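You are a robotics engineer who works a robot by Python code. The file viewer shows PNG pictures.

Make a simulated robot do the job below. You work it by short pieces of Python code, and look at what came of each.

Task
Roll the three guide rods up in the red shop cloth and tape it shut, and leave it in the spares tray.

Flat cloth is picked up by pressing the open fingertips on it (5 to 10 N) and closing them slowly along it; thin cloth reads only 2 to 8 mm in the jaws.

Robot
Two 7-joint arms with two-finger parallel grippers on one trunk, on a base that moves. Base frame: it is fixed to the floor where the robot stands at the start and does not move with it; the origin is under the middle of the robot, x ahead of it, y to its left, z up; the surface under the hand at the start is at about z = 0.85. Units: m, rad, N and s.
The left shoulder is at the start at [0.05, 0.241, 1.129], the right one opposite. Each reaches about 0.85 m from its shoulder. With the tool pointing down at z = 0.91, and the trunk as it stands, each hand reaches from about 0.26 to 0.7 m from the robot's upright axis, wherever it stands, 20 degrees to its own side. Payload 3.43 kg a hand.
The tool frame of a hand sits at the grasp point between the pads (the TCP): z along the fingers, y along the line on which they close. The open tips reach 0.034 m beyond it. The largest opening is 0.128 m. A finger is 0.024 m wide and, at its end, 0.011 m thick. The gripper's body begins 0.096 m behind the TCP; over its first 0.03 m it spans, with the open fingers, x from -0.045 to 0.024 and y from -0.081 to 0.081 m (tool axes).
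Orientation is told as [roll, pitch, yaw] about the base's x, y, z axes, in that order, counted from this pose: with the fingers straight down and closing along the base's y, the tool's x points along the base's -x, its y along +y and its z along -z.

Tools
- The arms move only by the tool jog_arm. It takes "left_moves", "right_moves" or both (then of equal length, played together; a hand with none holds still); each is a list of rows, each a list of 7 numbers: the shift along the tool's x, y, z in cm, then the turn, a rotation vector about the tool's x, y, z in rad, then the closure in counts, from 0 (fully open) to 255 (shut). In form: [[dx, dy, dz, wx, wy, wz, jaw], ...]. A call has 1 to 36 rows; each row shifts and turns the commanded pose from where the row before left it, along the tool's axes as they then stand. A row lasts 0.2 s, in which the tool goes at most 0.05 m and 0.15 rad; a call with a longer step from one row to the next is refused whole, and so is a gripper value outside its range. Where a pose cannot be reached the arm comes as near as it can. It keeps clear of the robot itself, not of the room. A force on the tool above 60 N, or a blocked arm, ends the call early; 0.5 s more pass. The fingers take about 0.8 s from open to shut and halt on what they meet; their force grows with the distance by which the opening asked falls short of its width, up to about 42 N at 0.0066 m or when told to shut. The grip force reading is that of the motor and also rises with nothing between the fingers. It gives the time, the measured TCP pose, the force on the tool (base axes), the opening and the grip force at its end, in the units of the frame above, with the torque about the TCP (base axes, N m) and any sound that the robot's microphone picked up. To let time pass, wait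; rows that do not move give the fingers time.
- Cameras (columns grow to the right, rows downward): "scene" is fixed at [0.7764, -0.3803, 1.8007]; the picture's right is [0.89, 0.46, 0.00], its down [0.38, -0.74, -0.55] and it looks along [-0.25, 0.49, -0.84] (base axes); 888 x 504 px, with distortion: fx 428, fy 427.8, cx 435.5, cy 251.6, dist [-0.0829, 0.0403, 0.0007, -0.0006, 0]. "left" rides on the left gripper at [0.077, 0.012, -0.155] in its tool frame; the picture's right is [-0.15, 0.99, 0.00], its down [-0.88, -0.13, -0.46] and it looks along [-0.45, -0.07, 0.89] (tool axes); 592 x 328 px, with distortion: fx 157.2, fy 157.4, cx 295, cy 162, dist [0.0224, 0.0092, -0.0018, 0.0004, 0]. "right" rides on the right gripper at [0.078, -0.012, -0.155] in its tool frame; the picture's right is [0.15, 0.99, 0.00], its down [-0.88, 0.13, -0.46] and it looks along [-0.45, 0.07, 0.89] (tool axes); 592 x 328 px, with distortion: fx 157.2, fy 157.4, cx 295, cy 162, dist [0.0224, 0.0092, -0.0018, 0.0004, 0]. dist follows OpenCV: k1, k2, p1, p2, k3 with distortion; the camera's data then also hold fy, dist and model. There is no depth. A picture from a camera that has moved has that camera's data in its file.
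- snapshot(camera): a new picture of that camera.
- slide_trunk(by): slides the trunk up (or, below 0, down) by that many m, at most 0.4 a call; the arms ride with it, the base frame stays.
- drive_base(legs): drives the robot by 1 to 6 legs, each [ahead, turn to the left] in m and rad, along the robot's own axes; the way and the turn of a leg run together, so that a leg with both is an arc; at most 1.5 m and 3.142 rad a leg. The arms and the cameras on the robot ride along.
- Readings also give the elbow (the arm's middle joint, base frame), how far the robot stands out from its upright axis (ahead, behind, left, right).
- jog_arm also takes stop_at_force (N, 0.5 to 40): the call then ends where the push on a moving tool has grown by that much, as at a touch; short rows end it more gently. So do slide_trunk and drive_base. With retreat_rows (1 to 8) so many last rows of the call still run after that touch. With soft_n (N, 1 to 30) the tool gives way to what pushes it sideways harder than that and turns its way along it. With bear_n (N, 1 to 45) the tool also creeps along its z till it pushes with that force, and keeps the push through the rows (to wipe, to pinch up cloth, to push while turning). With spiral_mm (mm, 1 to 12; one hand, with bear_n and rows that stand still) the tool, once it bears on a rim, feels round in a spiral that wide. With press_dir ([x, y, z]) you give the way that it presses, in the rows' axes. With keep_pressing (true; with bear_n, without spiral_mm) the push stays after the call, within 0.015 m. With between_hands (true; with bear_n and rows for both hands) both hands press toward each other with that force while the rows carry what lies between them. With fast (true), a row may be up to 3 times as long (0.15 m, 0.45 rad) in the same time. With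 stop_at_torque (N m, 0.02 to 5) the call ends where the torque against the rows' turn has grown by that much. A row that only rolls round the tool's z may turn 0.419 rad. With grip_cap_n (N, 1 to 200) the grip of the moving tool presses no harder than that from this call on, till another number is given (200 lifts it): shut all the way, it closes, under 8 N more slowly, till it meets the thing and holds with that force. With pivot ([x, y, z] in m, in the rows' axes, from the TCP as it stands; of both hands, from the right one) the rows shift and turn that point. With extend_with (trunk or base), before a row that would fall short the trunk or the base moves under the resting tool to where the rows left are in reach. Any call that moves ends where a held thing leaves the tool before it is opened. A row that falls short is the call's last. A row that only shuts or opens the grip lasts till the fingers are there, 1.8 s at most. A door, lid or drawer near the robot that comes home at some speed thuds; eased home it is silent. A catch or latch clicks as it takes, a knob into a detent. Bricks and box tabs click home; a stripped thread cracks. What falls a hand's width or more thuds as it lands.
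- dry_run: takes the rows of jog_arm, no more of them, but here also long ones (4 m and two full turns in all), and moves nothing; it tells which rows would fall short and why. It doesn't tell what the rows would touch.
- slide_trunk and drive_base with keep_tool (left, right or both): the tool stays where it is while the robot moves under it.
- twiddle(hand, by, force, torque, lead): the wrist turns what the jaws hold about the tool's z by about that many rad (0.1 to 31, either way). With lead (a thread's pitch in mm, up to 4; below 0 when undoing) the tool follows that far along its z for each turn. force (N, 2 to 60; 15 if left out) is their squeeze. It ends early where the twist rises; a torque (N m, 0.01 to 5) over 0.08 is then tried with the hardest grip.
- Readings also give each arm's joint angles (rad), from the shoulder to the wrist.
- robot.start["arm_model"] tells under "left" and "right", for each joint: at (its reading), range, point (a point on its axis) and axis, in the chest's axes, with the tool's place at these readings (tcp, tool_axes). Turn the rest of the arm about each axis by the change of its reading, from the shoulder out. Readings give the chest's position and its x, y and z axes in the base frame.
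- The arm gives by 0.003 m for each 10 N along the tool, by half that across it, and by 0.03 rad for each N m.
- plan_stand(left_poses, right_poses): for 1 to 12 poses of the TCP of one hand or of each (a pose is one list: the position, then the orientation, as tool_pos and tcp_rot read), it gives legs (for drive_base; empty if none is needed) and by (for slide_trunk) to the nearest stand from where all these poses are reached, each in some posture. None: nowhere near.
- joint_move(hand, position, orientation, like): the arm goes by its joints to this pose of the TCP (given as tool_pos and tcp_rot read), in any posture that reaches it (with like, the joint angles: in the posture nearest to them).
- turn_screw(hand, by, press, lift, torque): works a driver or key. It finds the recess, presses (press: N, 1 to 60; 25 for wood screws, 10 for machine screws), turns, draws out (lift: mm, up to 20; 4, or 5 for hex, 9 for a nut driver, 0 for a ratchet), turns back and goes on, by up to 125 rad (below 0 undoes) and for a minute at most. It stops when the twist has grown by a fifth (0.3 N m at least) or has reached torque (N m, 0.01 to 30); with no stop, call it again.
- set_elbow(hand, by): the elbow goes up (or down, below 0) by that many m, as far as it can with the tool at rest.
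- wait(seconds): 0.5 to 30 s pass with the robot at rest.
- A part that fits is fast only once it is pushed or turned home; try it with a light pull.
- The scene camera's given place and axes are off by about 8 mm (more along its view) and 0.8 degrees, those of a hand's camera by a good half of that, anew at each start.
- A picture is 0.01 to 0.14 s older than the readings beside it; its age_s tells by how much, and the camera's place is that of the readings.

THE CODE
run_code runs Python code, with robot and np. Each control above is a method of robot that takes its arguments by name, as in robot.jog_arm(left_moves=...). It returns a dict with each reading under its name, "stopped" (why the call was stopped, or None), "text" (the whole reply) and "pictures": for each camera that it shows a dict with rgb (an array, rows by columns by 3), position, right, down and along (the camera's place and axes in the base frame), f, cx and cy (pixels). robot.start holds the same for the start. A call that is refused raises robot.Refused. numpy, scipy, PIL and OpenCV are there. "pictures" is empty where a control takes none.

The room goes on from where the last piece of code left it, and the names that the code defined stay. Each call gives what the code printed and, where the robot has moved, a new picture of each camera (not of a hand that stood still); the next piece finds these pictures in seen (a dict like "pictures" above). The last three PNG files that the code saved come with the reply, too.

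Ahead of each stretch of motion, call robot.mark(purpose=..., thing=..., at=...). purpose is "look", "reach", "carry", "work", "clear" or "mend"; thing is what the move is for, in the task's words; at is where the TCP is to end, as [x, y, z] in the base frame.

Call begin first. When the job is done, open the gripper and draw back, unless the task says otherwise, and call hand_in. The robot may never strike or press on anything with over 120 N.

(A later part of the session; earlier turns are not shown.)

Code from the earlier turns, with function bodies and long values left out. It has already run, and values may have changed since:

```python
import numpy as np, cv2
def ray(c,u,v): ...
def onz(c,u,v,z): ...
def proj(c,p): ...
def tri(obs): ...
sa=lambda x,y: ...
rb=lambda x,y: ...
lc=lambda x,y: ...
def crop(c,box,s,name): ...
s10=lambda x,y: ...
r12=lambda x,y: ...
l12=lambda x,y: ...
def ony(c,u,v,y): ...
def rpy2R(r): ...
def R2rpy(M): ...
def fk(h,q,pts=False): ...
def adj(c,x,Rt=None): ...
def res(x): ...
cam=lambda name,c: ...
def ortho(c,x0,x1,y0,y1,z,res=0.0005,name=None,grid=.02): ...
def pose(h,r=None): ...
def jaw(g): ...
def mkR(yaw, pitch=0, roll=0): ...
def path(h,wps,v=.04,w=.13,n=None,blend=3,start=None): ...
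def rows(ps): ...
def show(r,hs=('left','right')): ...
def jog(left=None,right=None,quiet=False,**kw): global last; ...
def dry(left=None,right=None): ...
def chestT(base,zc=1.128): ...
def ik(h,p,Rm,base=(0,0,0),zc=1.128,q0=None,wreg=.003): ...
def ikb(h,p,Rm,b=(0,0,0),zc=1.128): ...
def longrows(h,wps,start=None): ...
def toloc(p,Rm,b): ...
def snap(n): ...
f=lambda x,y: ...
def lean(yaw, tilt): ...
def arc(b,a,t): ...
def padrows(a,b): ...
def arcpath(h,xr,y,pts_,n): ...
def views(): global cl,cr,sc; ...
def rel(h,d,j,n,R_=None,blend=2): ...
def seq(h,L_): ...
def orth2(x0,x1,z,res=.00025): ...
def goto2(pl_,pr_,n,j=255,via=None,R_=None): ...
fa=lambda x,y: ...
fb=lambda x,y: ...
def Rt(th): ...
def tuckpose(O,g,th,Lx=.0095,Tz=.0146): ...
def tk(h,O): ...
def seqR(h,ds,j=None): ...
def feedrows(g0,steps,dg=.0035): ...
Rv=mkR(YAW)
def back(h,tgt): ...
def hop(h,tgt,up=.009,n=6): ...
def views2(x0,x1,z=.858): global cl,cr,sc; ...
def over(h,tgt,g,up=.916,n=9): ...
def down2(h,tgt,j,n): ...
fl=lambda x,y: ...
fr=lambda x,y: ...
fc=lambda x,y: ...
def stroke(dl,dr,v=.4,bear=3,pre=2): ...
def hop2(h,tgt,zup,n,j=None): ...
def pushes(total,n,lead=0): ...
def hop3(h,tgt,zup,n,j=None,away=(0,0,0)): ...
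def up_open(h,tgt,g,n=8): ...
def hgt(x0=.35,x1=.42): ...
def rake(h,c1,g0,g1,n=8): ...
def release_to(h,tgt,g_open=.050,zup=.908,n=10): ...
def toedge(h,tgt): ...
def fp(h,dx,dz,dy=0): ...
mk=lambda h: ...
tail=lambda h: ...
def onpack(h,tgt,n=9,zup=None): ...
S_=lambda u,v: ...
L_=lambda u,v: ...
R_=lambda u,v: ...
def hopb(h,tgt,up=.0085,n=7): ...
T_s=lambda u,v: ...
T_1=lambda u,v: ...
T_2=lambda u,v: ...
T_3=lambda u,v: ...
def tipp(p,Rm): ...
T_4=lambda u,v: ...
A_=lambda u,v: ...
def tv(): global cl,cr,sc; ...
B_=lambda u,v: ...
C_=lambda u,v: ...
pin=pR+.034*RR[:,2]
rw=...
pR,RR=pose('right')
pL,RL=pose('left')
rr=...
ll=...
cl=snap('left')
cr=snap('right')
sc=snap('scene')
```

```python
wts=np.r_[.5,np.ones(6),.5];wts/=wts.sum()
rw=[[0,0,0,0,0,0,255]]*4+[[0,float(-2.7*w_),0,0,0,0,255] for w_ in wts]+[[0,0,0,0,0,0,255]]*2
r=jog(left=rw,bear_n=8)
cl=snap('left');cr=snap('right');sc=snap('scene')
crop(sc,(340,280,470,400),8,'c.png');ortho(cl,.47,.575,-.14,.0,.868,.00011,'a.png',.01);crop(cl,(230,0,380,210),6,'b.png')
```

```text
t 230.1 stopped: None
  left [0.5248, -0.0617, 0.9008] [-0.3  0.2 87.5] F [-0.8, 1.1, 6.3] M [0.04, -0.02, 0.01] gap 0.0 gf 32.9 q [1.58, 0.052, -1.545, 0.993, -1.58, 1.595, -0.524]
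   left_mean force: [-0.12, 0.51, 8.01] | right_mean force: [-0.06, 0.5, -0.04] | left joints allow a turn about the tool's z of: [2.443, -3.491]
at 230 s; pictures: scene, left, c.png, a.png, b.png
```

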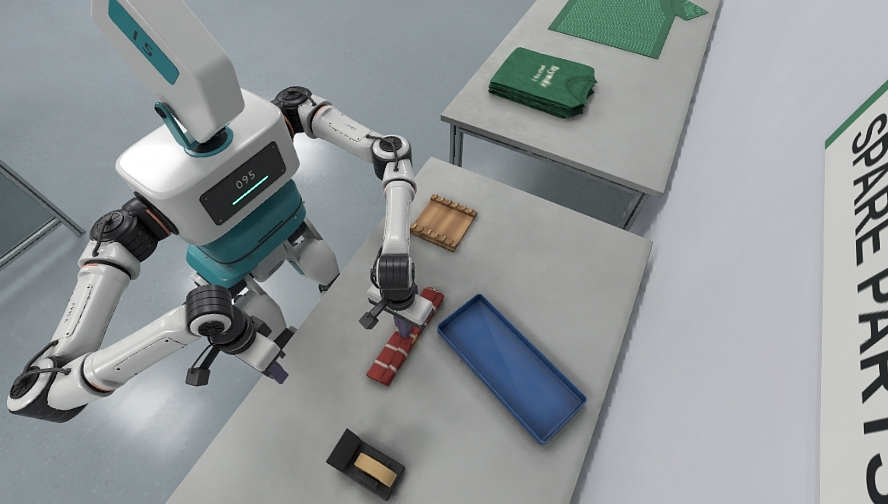

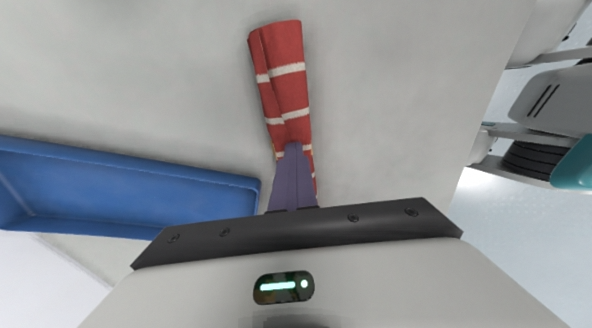

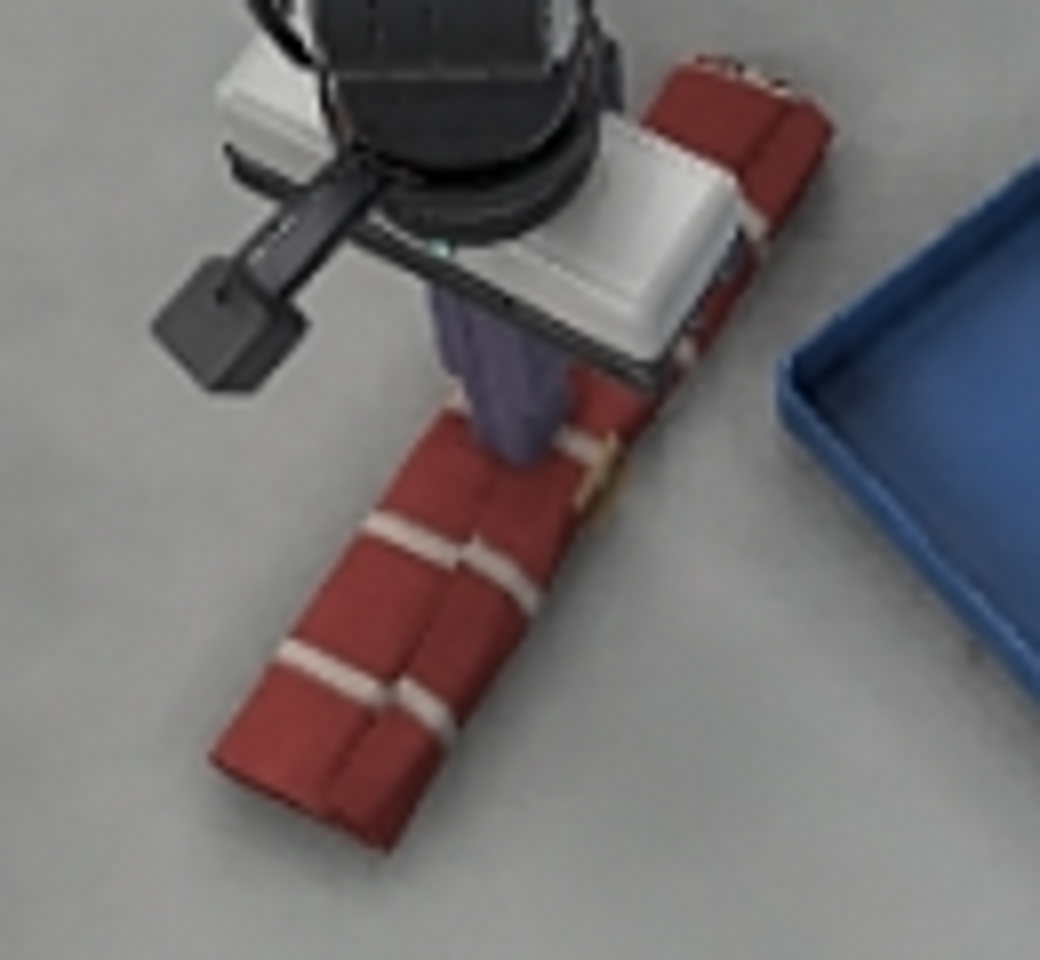

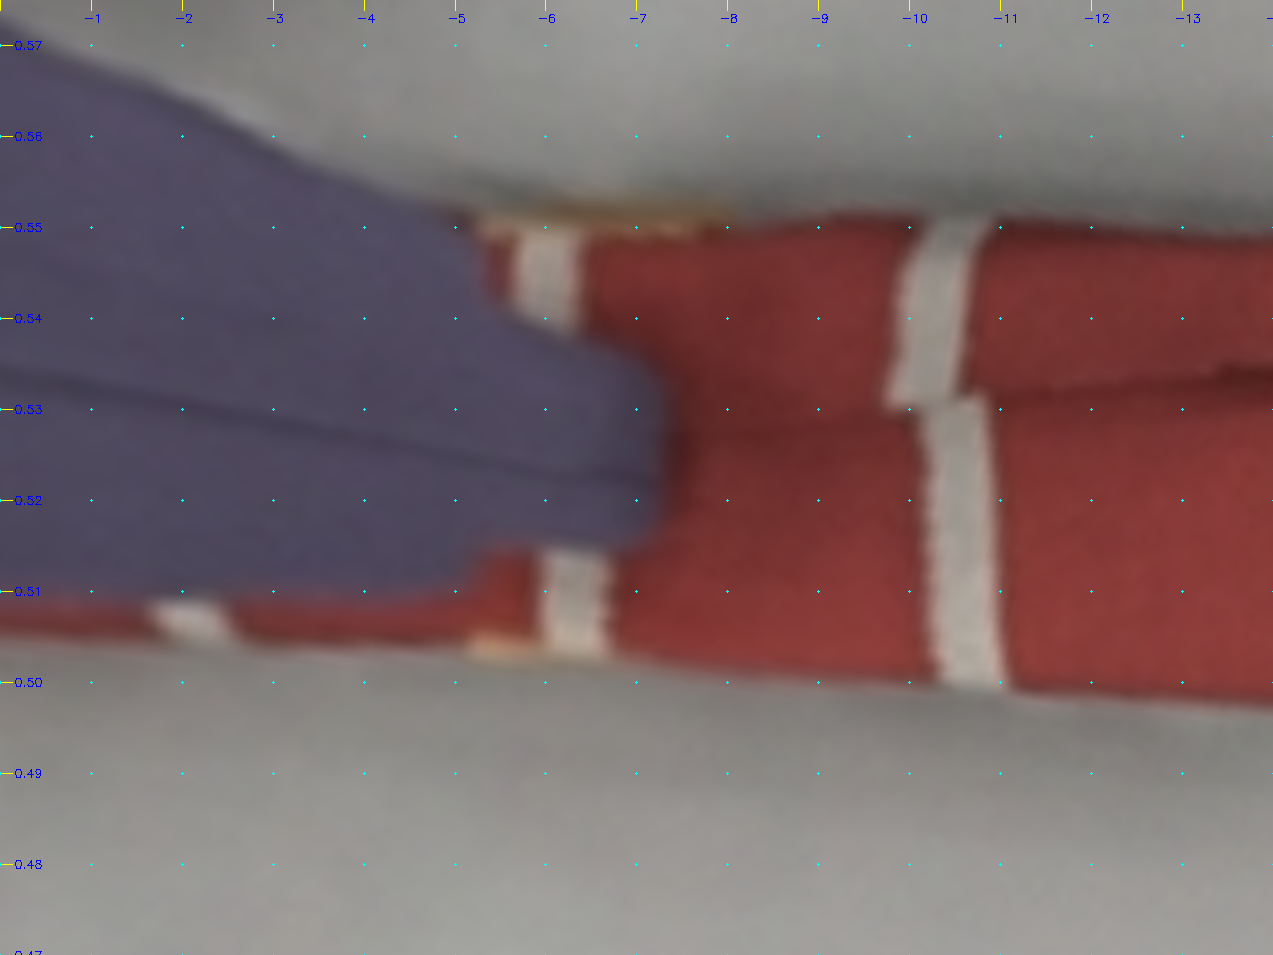

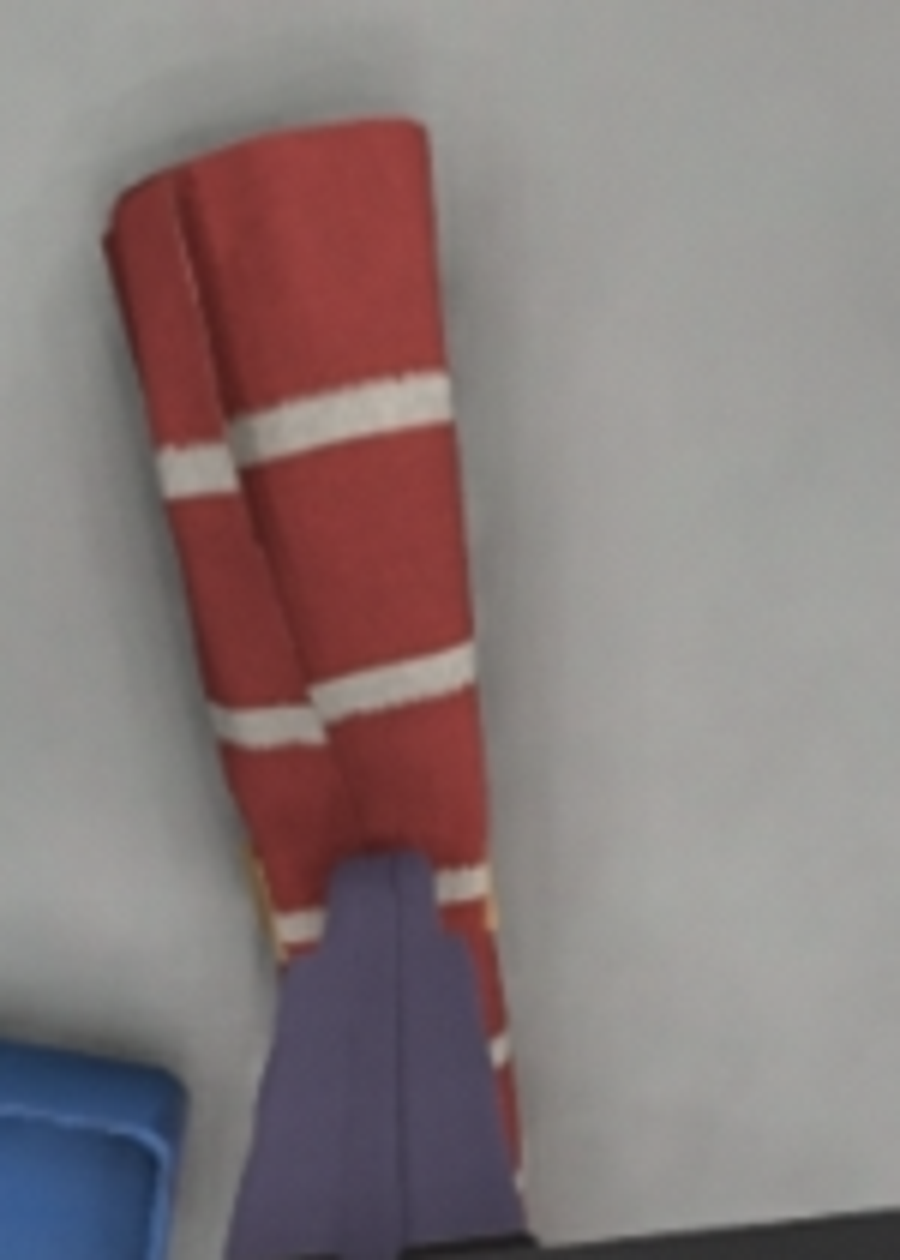

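```python
robot.mark(purpose='work',thing='roll the tape strip down on the side of the roll',at=[0.502,-0.061,0.90])
wts=np.r_[.5,np.ones(5),.5];wts/=wts.sum()
rw=[[0,float(2.3*w_),0,0,0,0,255] for w_ in wts]+[[0,0,0,0,0,0,255]]
r=jog(left=rw,bear_n=7)
cl=snap('left');cr=snap('right');sc=snap('scene')
crop(sc,(340,280,470,400),8,'c.png');ortho(cl,.46,.565,-.14,.0,.868,.00011,'a.png',.01);crop(cl,(230,0,380,210),6,'b.png')
```

```text
t 232.0 stopped: None
  left [0.503, -0.0597, 0.9012] [-0.3  0.1 87.7] F [0.5, 0.1, 6.5] M [0.04, -0.02, 0.0] gap 0.0 gf 32.8 q [1.58, 0.098, -1.543, 1.133, -1.58, 1.595, -0.428]
   left joints allow a turn about the tool's z of: [2.443, -3.316]
at 232 s; pictures: scene, left, c.png, a.png, b.png
```

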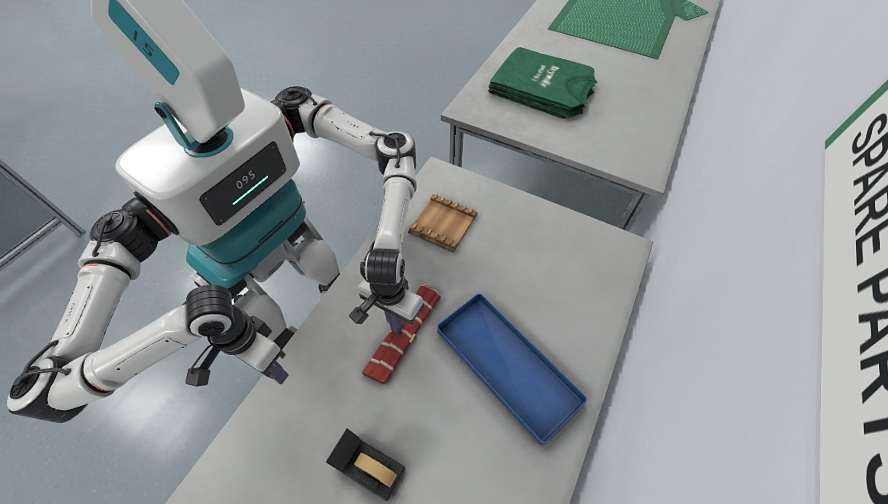

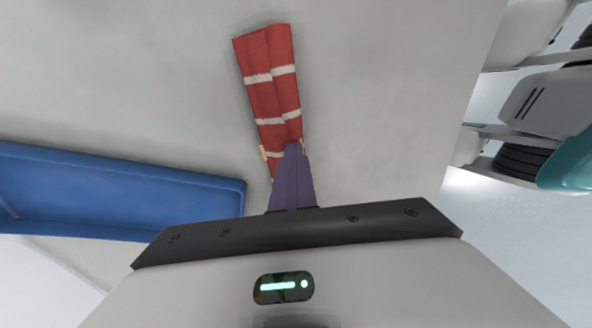

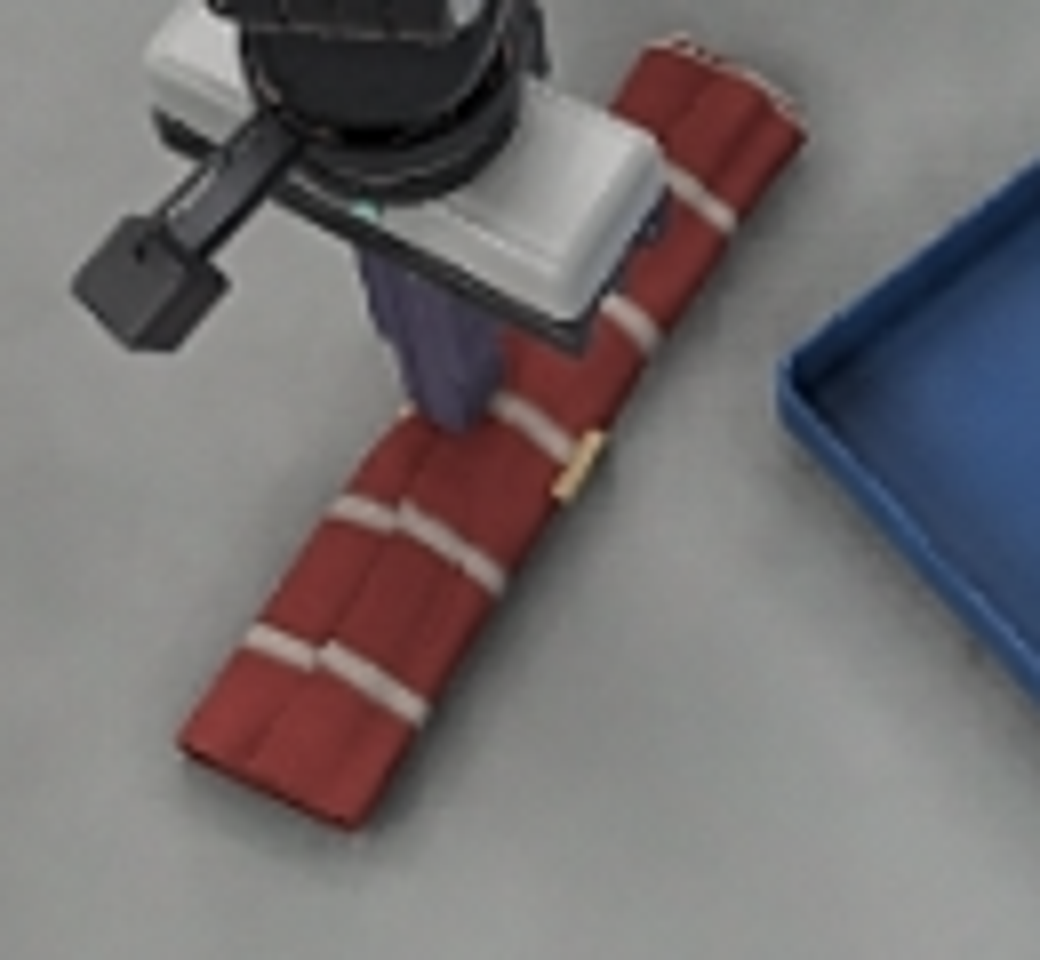

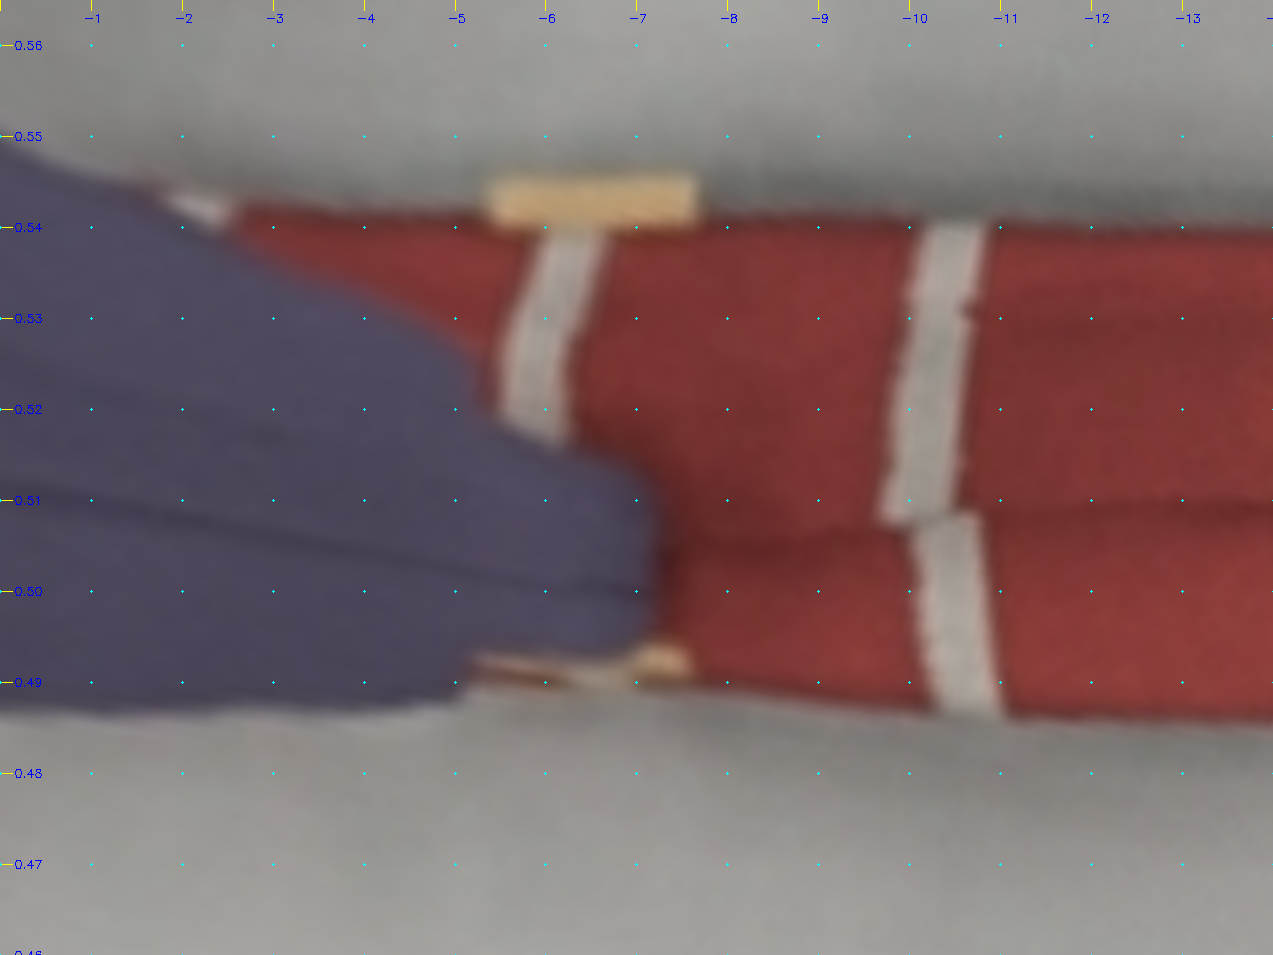

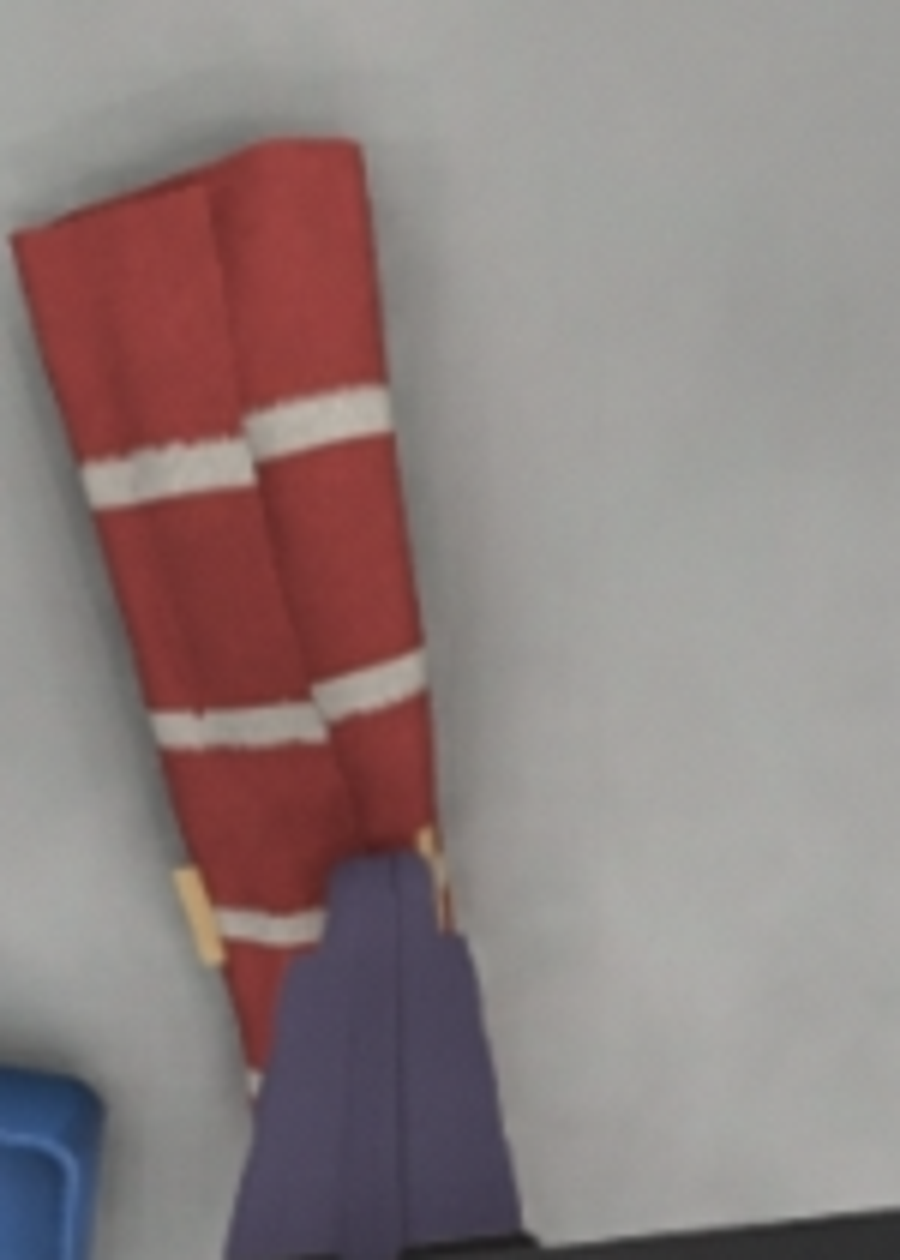

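```python
ortho(sc,.56,.98,-.2,.16,.877,.0004,'b.png',.02)
ortho(cl,.56,.98,-.2,.16,.877,.0004,'c.png',.02)
robot.mark(purpose='reach',thing='taped roll',at=[0.5165,-0.062,0.885])
pL,RL=pose('left');jg=jaw(.070)
r=jog(left=rows(path('left',[(pL+[0,0,.009],None,None,.005),((.5165,-.062,.919),Rv,jg,.004)],n=7,blend=2)))
cl=snap('left');ortho(cl,.46,.565,-.2,.08,.868,.0002,'a.png',.01)
```

```text
t 233.8 stopped: None
  left [0.5151, -0.0627, 0.9146] [ 0.2 -0.3 87.5] F [0.6, 0.9, -0.6] M [0.06, 0.02, 0.02] gap 0.0697 gf 0.1 q [1.604, 0.056, -1.534, 1.028, -1.562, 1.627, -0.49]
   left joints allow a turn about the tool's z of: [2.443, -3.491]
at 234 s; pictures: scene, left, b.png, c.png, a.png
```

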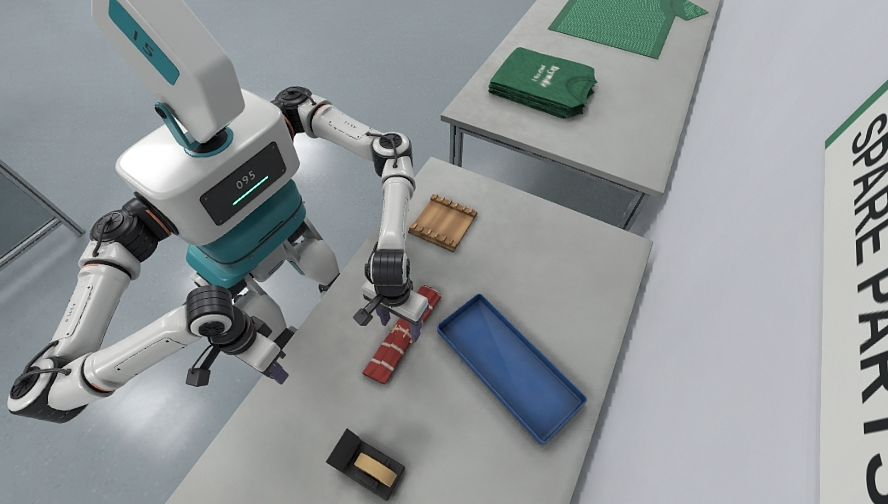

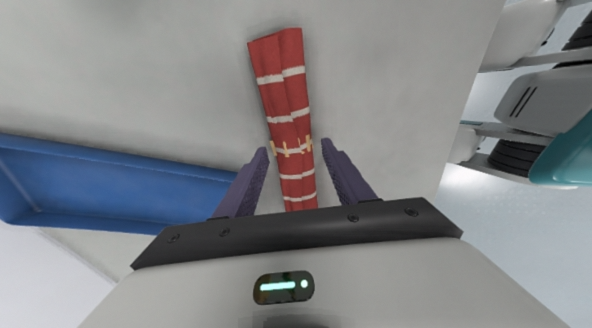

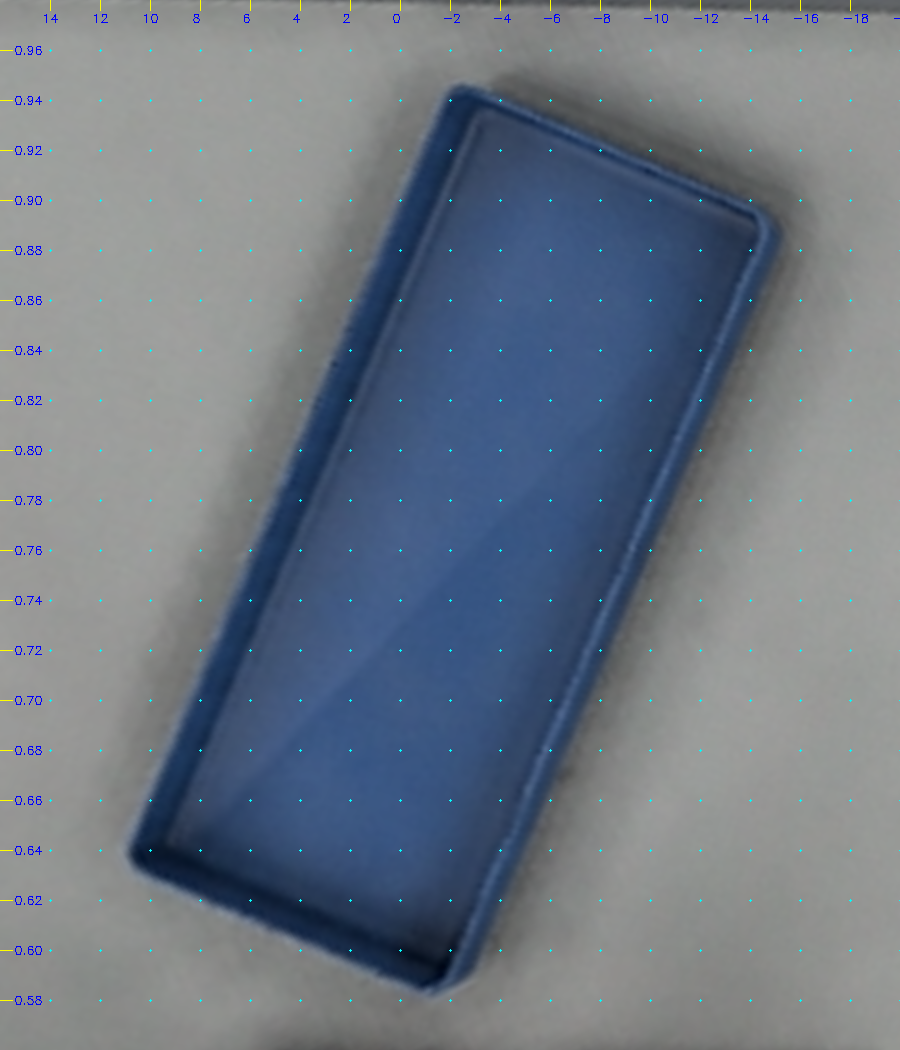

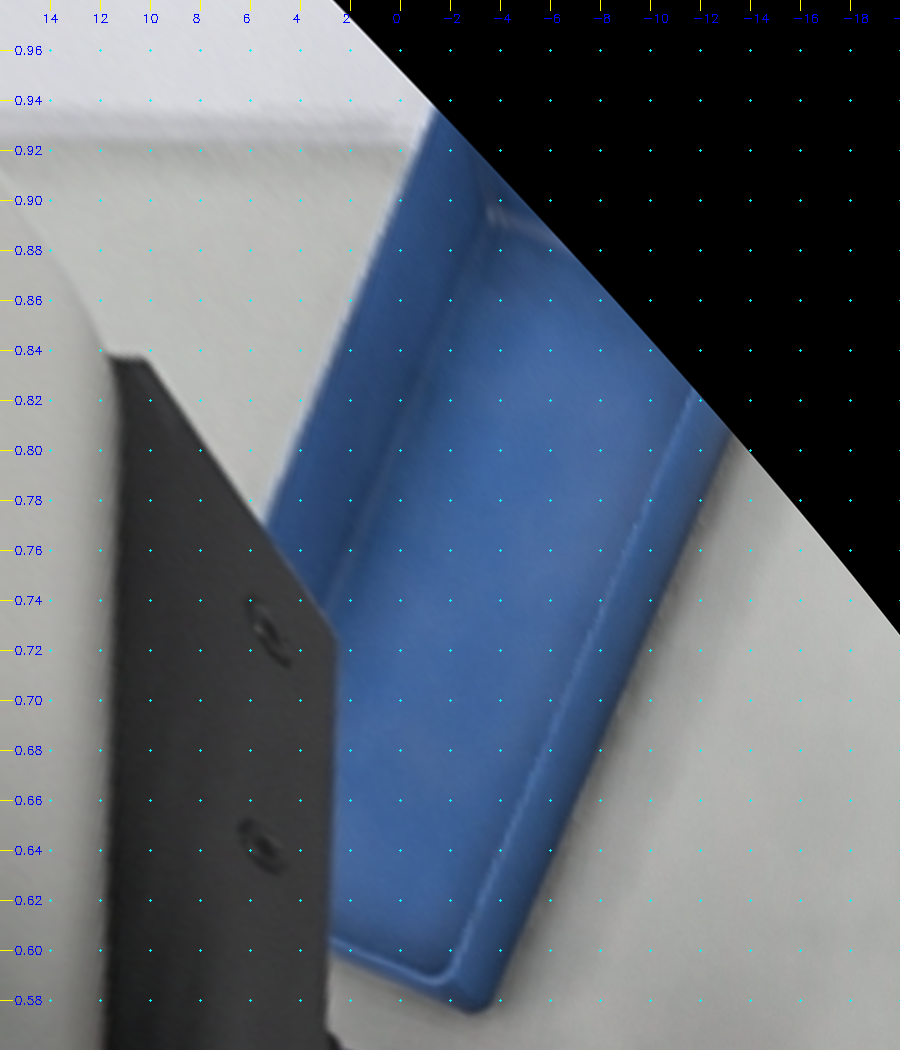

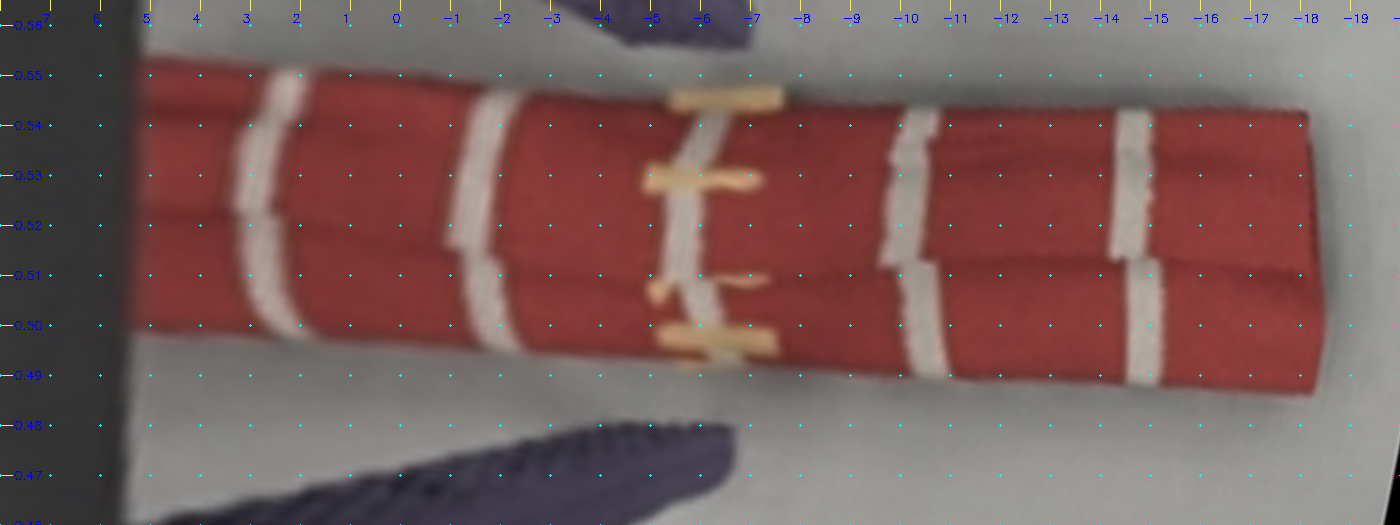

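```python
b=(0.0674,-0.022,-0.608)
for p,Rm in (((.518,-.062,.885),Rv),((.518,-.062,.95),Rv),((.64,-.04,.95),mkR(125)),((.76,-.018,.95),mkR(157)),((.76,-.018,.888),mkR(157))):
    q=ikb('left',np.array(p),Rm,b);print(np.round(q[0],2),round(float(q[1]),4))
pl=lambda p,y:[*p,0,0,float(np.radians(y))]
print(robot.plan_stand(left_poses=[pl((.518,-.062,.885),87.5),pl((.76,-.018,.95),157),pl((.76,-.018,.888),157)])['text'][:400])
```

```text
[ 1.47  0.97 -1.48  2.08 -1.61  1.61  0.11] 0.0
[ 1.65  0.96 -1.47  2.06 -1.45  1.7   0.11] 0.0
[ 1.66  0.98 -1.51  1.67 -1.51  1.7   0.34] 0.0
[ 1.69  0.83 -1.58  1.09 -1.53  1.67  0.47] 0.0
[ 1.55  0.84 -1.54  1.11 -1.59  1.58  0.47] 0.0
legs: [[0.075, 0.0], [0.0, -1.047]]
by: 0.0
at 234 s; pictures: scene
```

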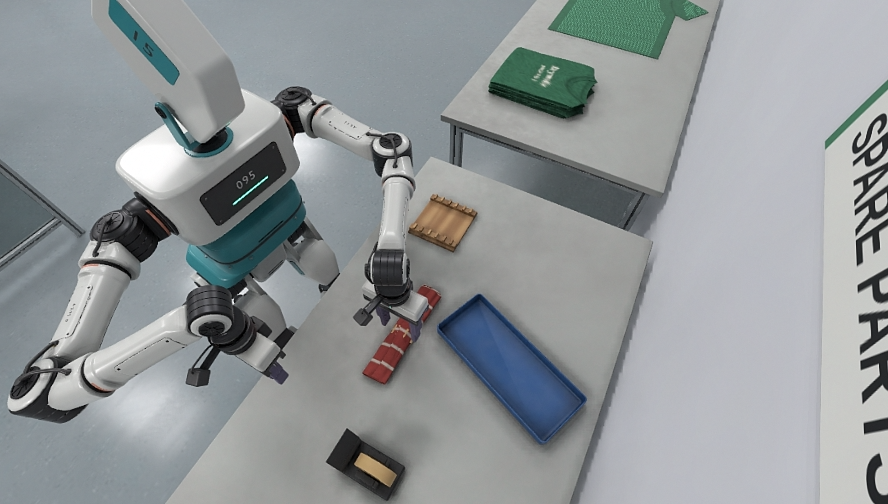

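```python
robot.mark(purpose='reach',thing='taped roll, from a stand that also reaches the spares tray',at=[0.518,-0.062,0.885])
r=robot.drive_base(legs=[[.094,-.45]],keep_tool='left');last=r
show(r);print(r['robot x, y, heading'],r['chest position'],r['left_elbow'],r['right_elbow'])
cl=snap('left');sc=snap('scene');ortho(cl,.46,.575,-.2,.08,.868,.0002,'a.png',.01)
```

```text
t 238.4 stopped: None
  left [0.5134, -0.0618, 0.9155] [ 0.2 -0.2 87. ] F [0.3, -0.5, -0.3] M [-0.01, 0.01, 0.01] gap 0.0697 gf 0.0 q [1.578, 0.934, -1.491, 2.049, -1.524, 1.649, 0.096]
  right [0.28, -0.4652, 0.9998] [-5.  -0.1 61.7] F [0.4, -0.9, 0.9] M [0.0, -0.03, -0.02] gap 0.0126 gf 0.2 q [1.609, 0.934, -1.251, 1.929, -1.492, 1.833, 2.466]
[0.0601, -0.0197, -0.601] [0.0601, -0.0171, 1.1243] [0.5408, 0.2346, 1.127] [-0.0056, -0.5537, 1.1364]
at 238 s; pictures: scene, right, a.png
```

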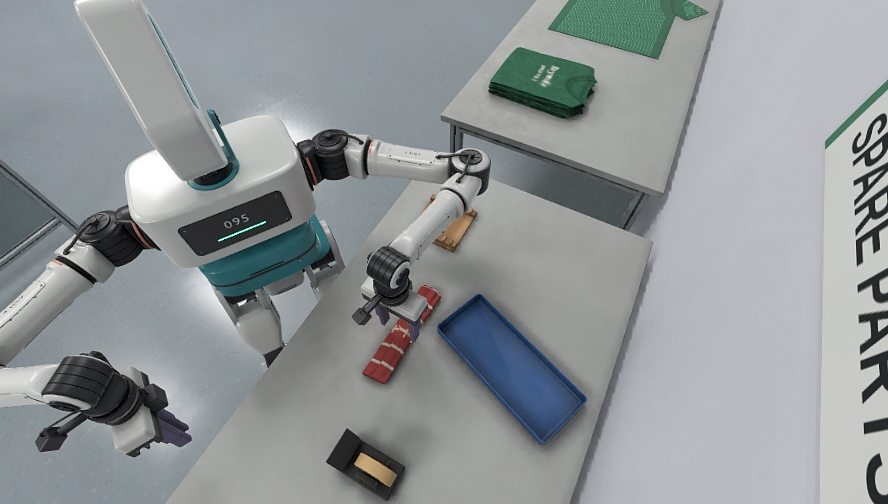

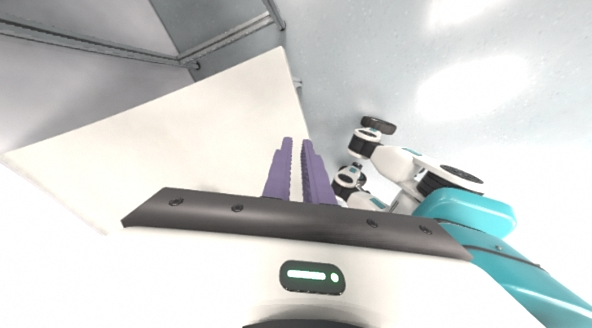

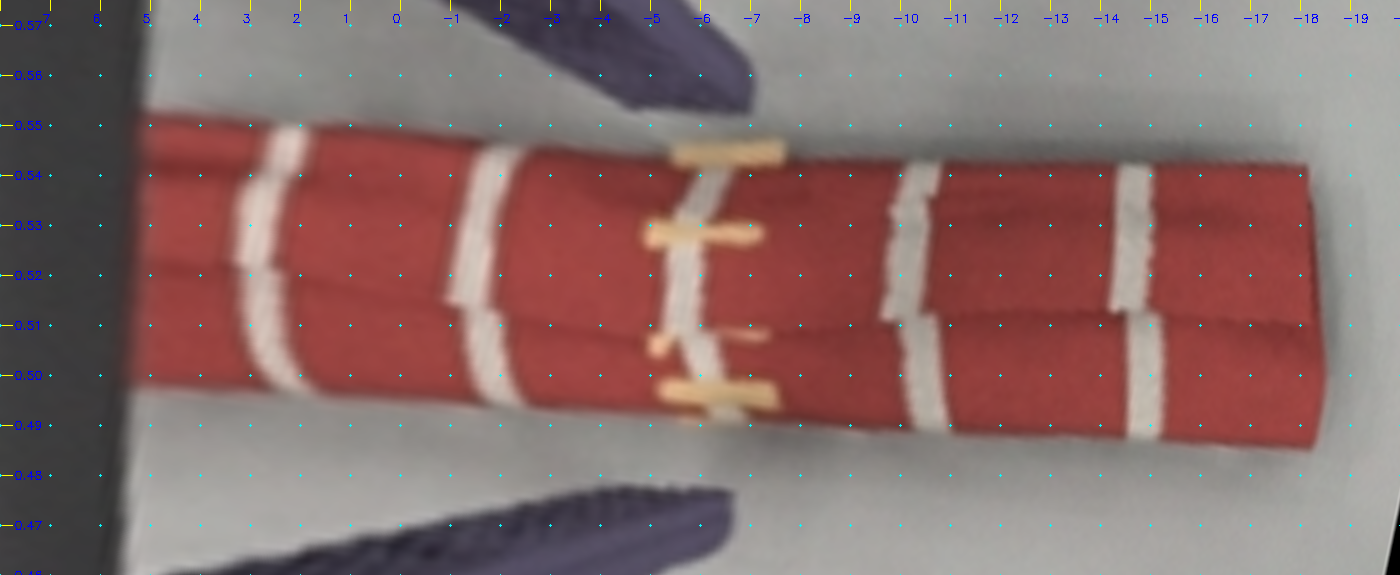

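```python
pL,RL=pose('left')
r=jog(left=rows(path('left',[((.5185,-.0615,.903),Rv,None,.008),((.5185,-.0615,.8845),Rv,None,.005)],blend=2)),stop_at_force=3)
js=[int(round(jaw(g))) for g in (.060,.053,.047,.040)]+[255]
r=jog(left=[[0,0,0,0,0,0,j] for j in js]+[[0,0,0,0,0,0,255]],grip_cap_n=28)
cl=snap('left');sc=snap('scene');ortho(cl,.46,.575,-.2,.08,.868,.0002,'a.png',.01);crop(sc,(340,280,470,400),8,'c.png');crop(cl,(220,0,380,210),6,'b.png')
```

```text
t 240.3 stopped: None
  left [0.5191, -0.0622, 0.8845] [ 0.   0.1 87.5] F [0.2, -0.1, -0.4] M [-0.01, 0.0, -0.01] gap 0.0697 gf 0.1 q [1.517, 0.946, -1.52, 2.042, -1.597, 1.59, 0.082]
   left joints allow a turn about the tool's z of: [2.967, -2.793]
t 242.3 stopped: None
  left [0.518, -0.0616, 0.8839] [ 0.   0.2 87.5] F [-0.5, 0.4, 3.1] M [-0.01, 0.03, 0.02] gap 0.0439 gf 24.1 q [1.517, 0.946, -1.518, 2.044, -1.595, 1.59, 0.084]
   left_mean force: [-0.22, 0.09, 0.81] | right_mean force: [0.07, 0.0, -0.1] | left joints allow a turn about the tool's z of: [2.967, -2.793]
at 242 s; pictures: scene, left, a.png, c.png, b.png
```

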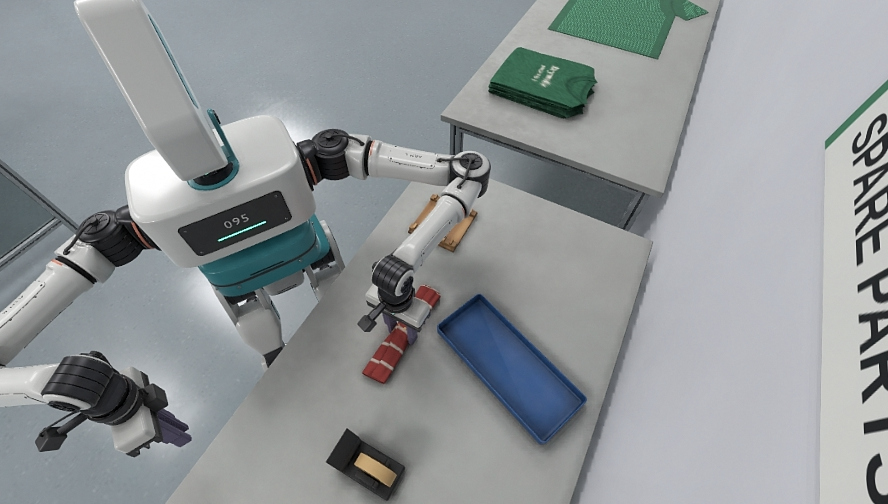

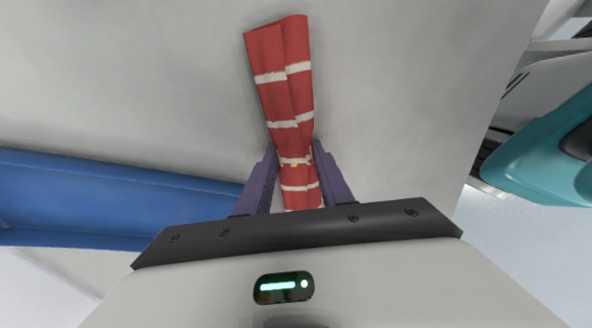

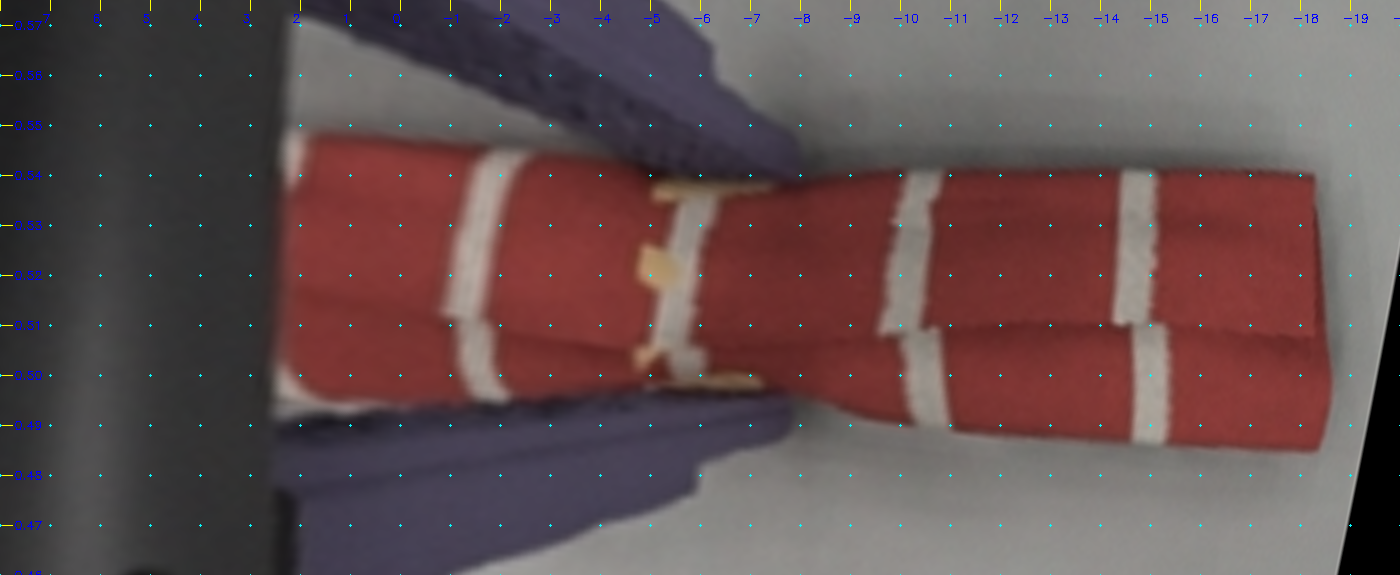

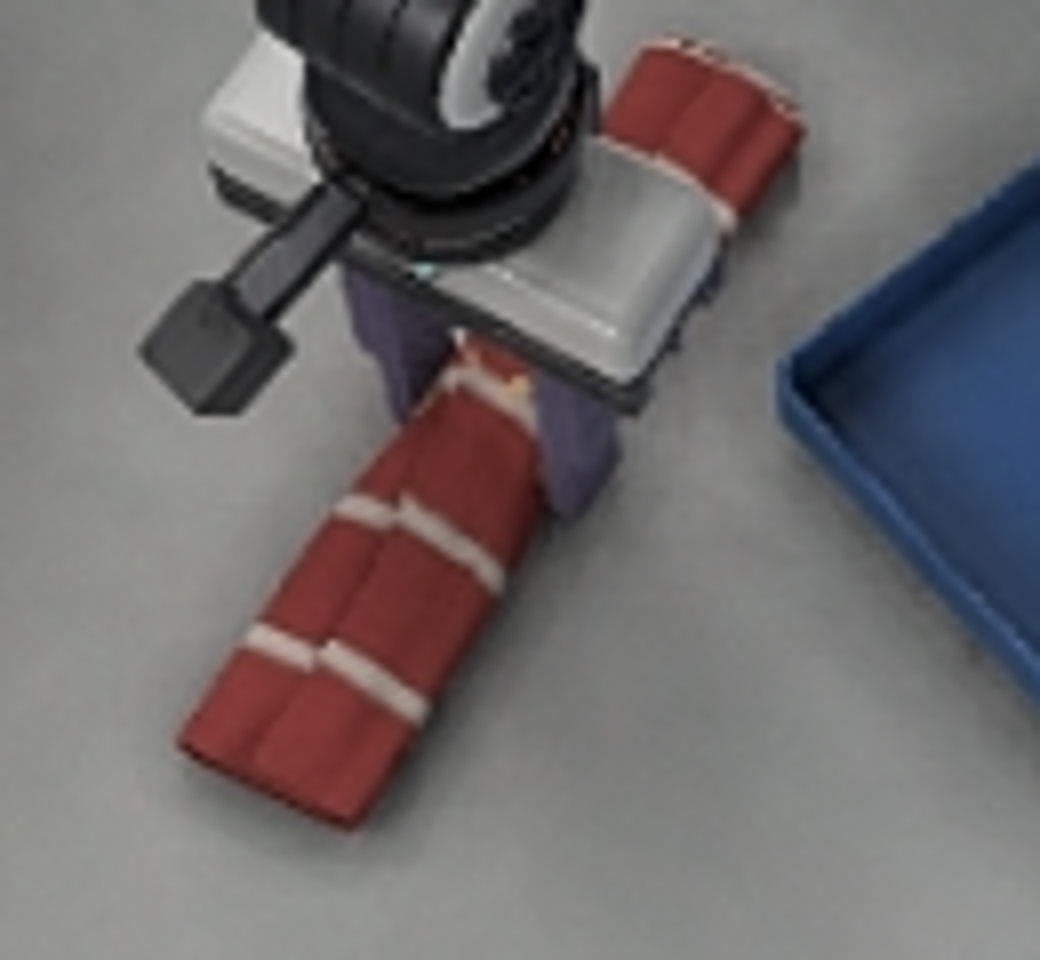

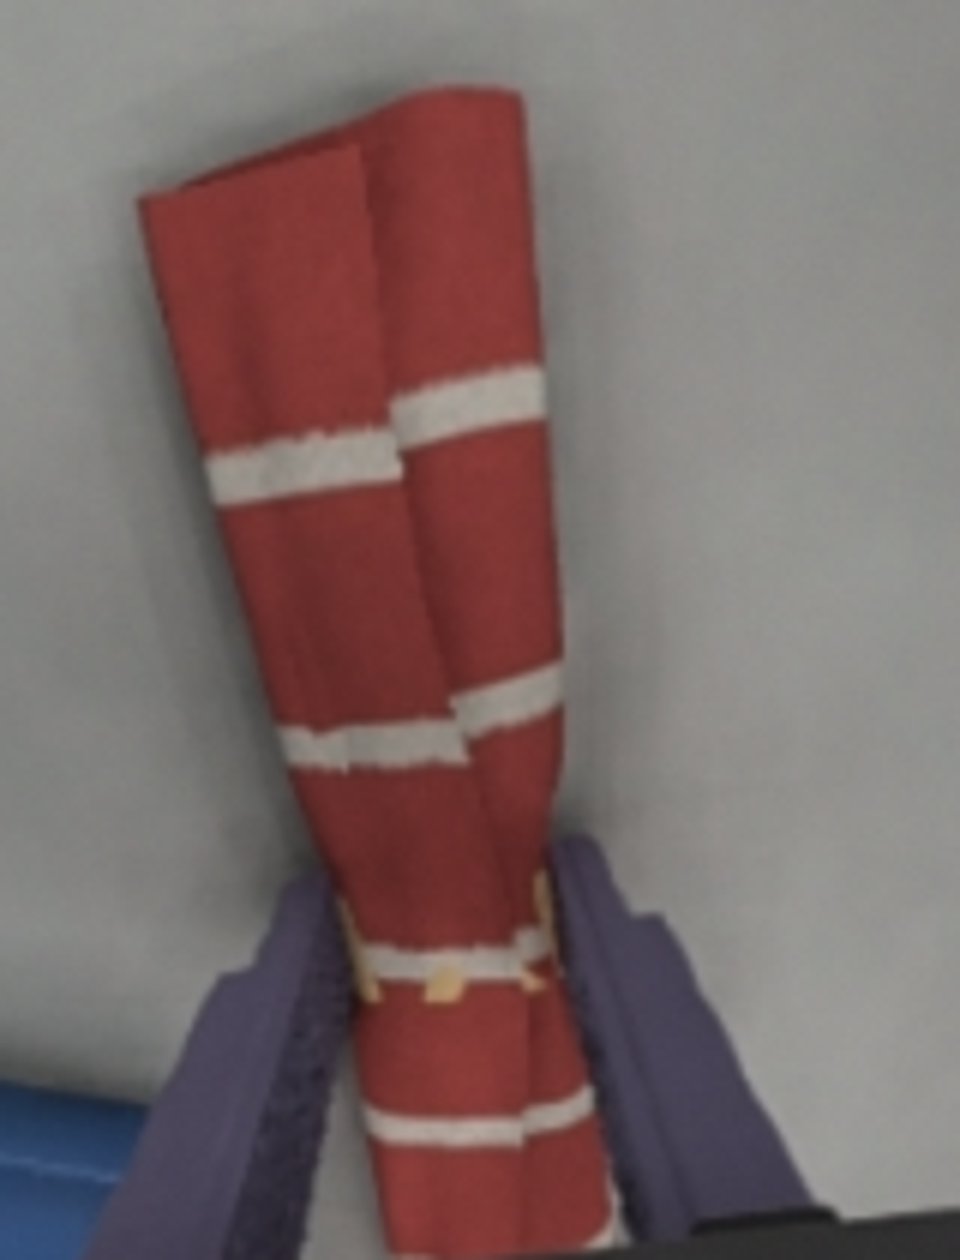

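```python
robot.mark(purpose='carry',thing='taped roll to the spares tray',at=[0.762,-0.019,0.888])
r=jog(left=seqR('left',[(0,0,.002),(0,0,.003),(0,0,.003),(0,0,.003),(0,0,.002),(0,0,0),(0,0,0),(0,0,0)]))
cl=snap('left');sc=snap('scene');crop(sc,(340,280,470,400),8,'c.png');crop(cl,(220,0,380,210),6,'b.png')
```

```text
t 244.3 stopped: None
  left [0.5185, -0.0615, 0.8996] [ 0.   0.2 87.5] F [-1.5, -0.2, 3.9] M [-0.05, 0.05, 0.02] gap 0.022 gf 22.8 q [1.539, 0.944, -1.497, 2.042, -1.566, 1.618, 0.084]
   left_mean force: [-1.39, 0.36, 2.76] | right_mean force: [0.25, -0.05, -0.06] | left joints allow a turn about the tool's z of: [2.967, -2.793]
at 244 s; pictures: scene, left, c.png, b.png
```

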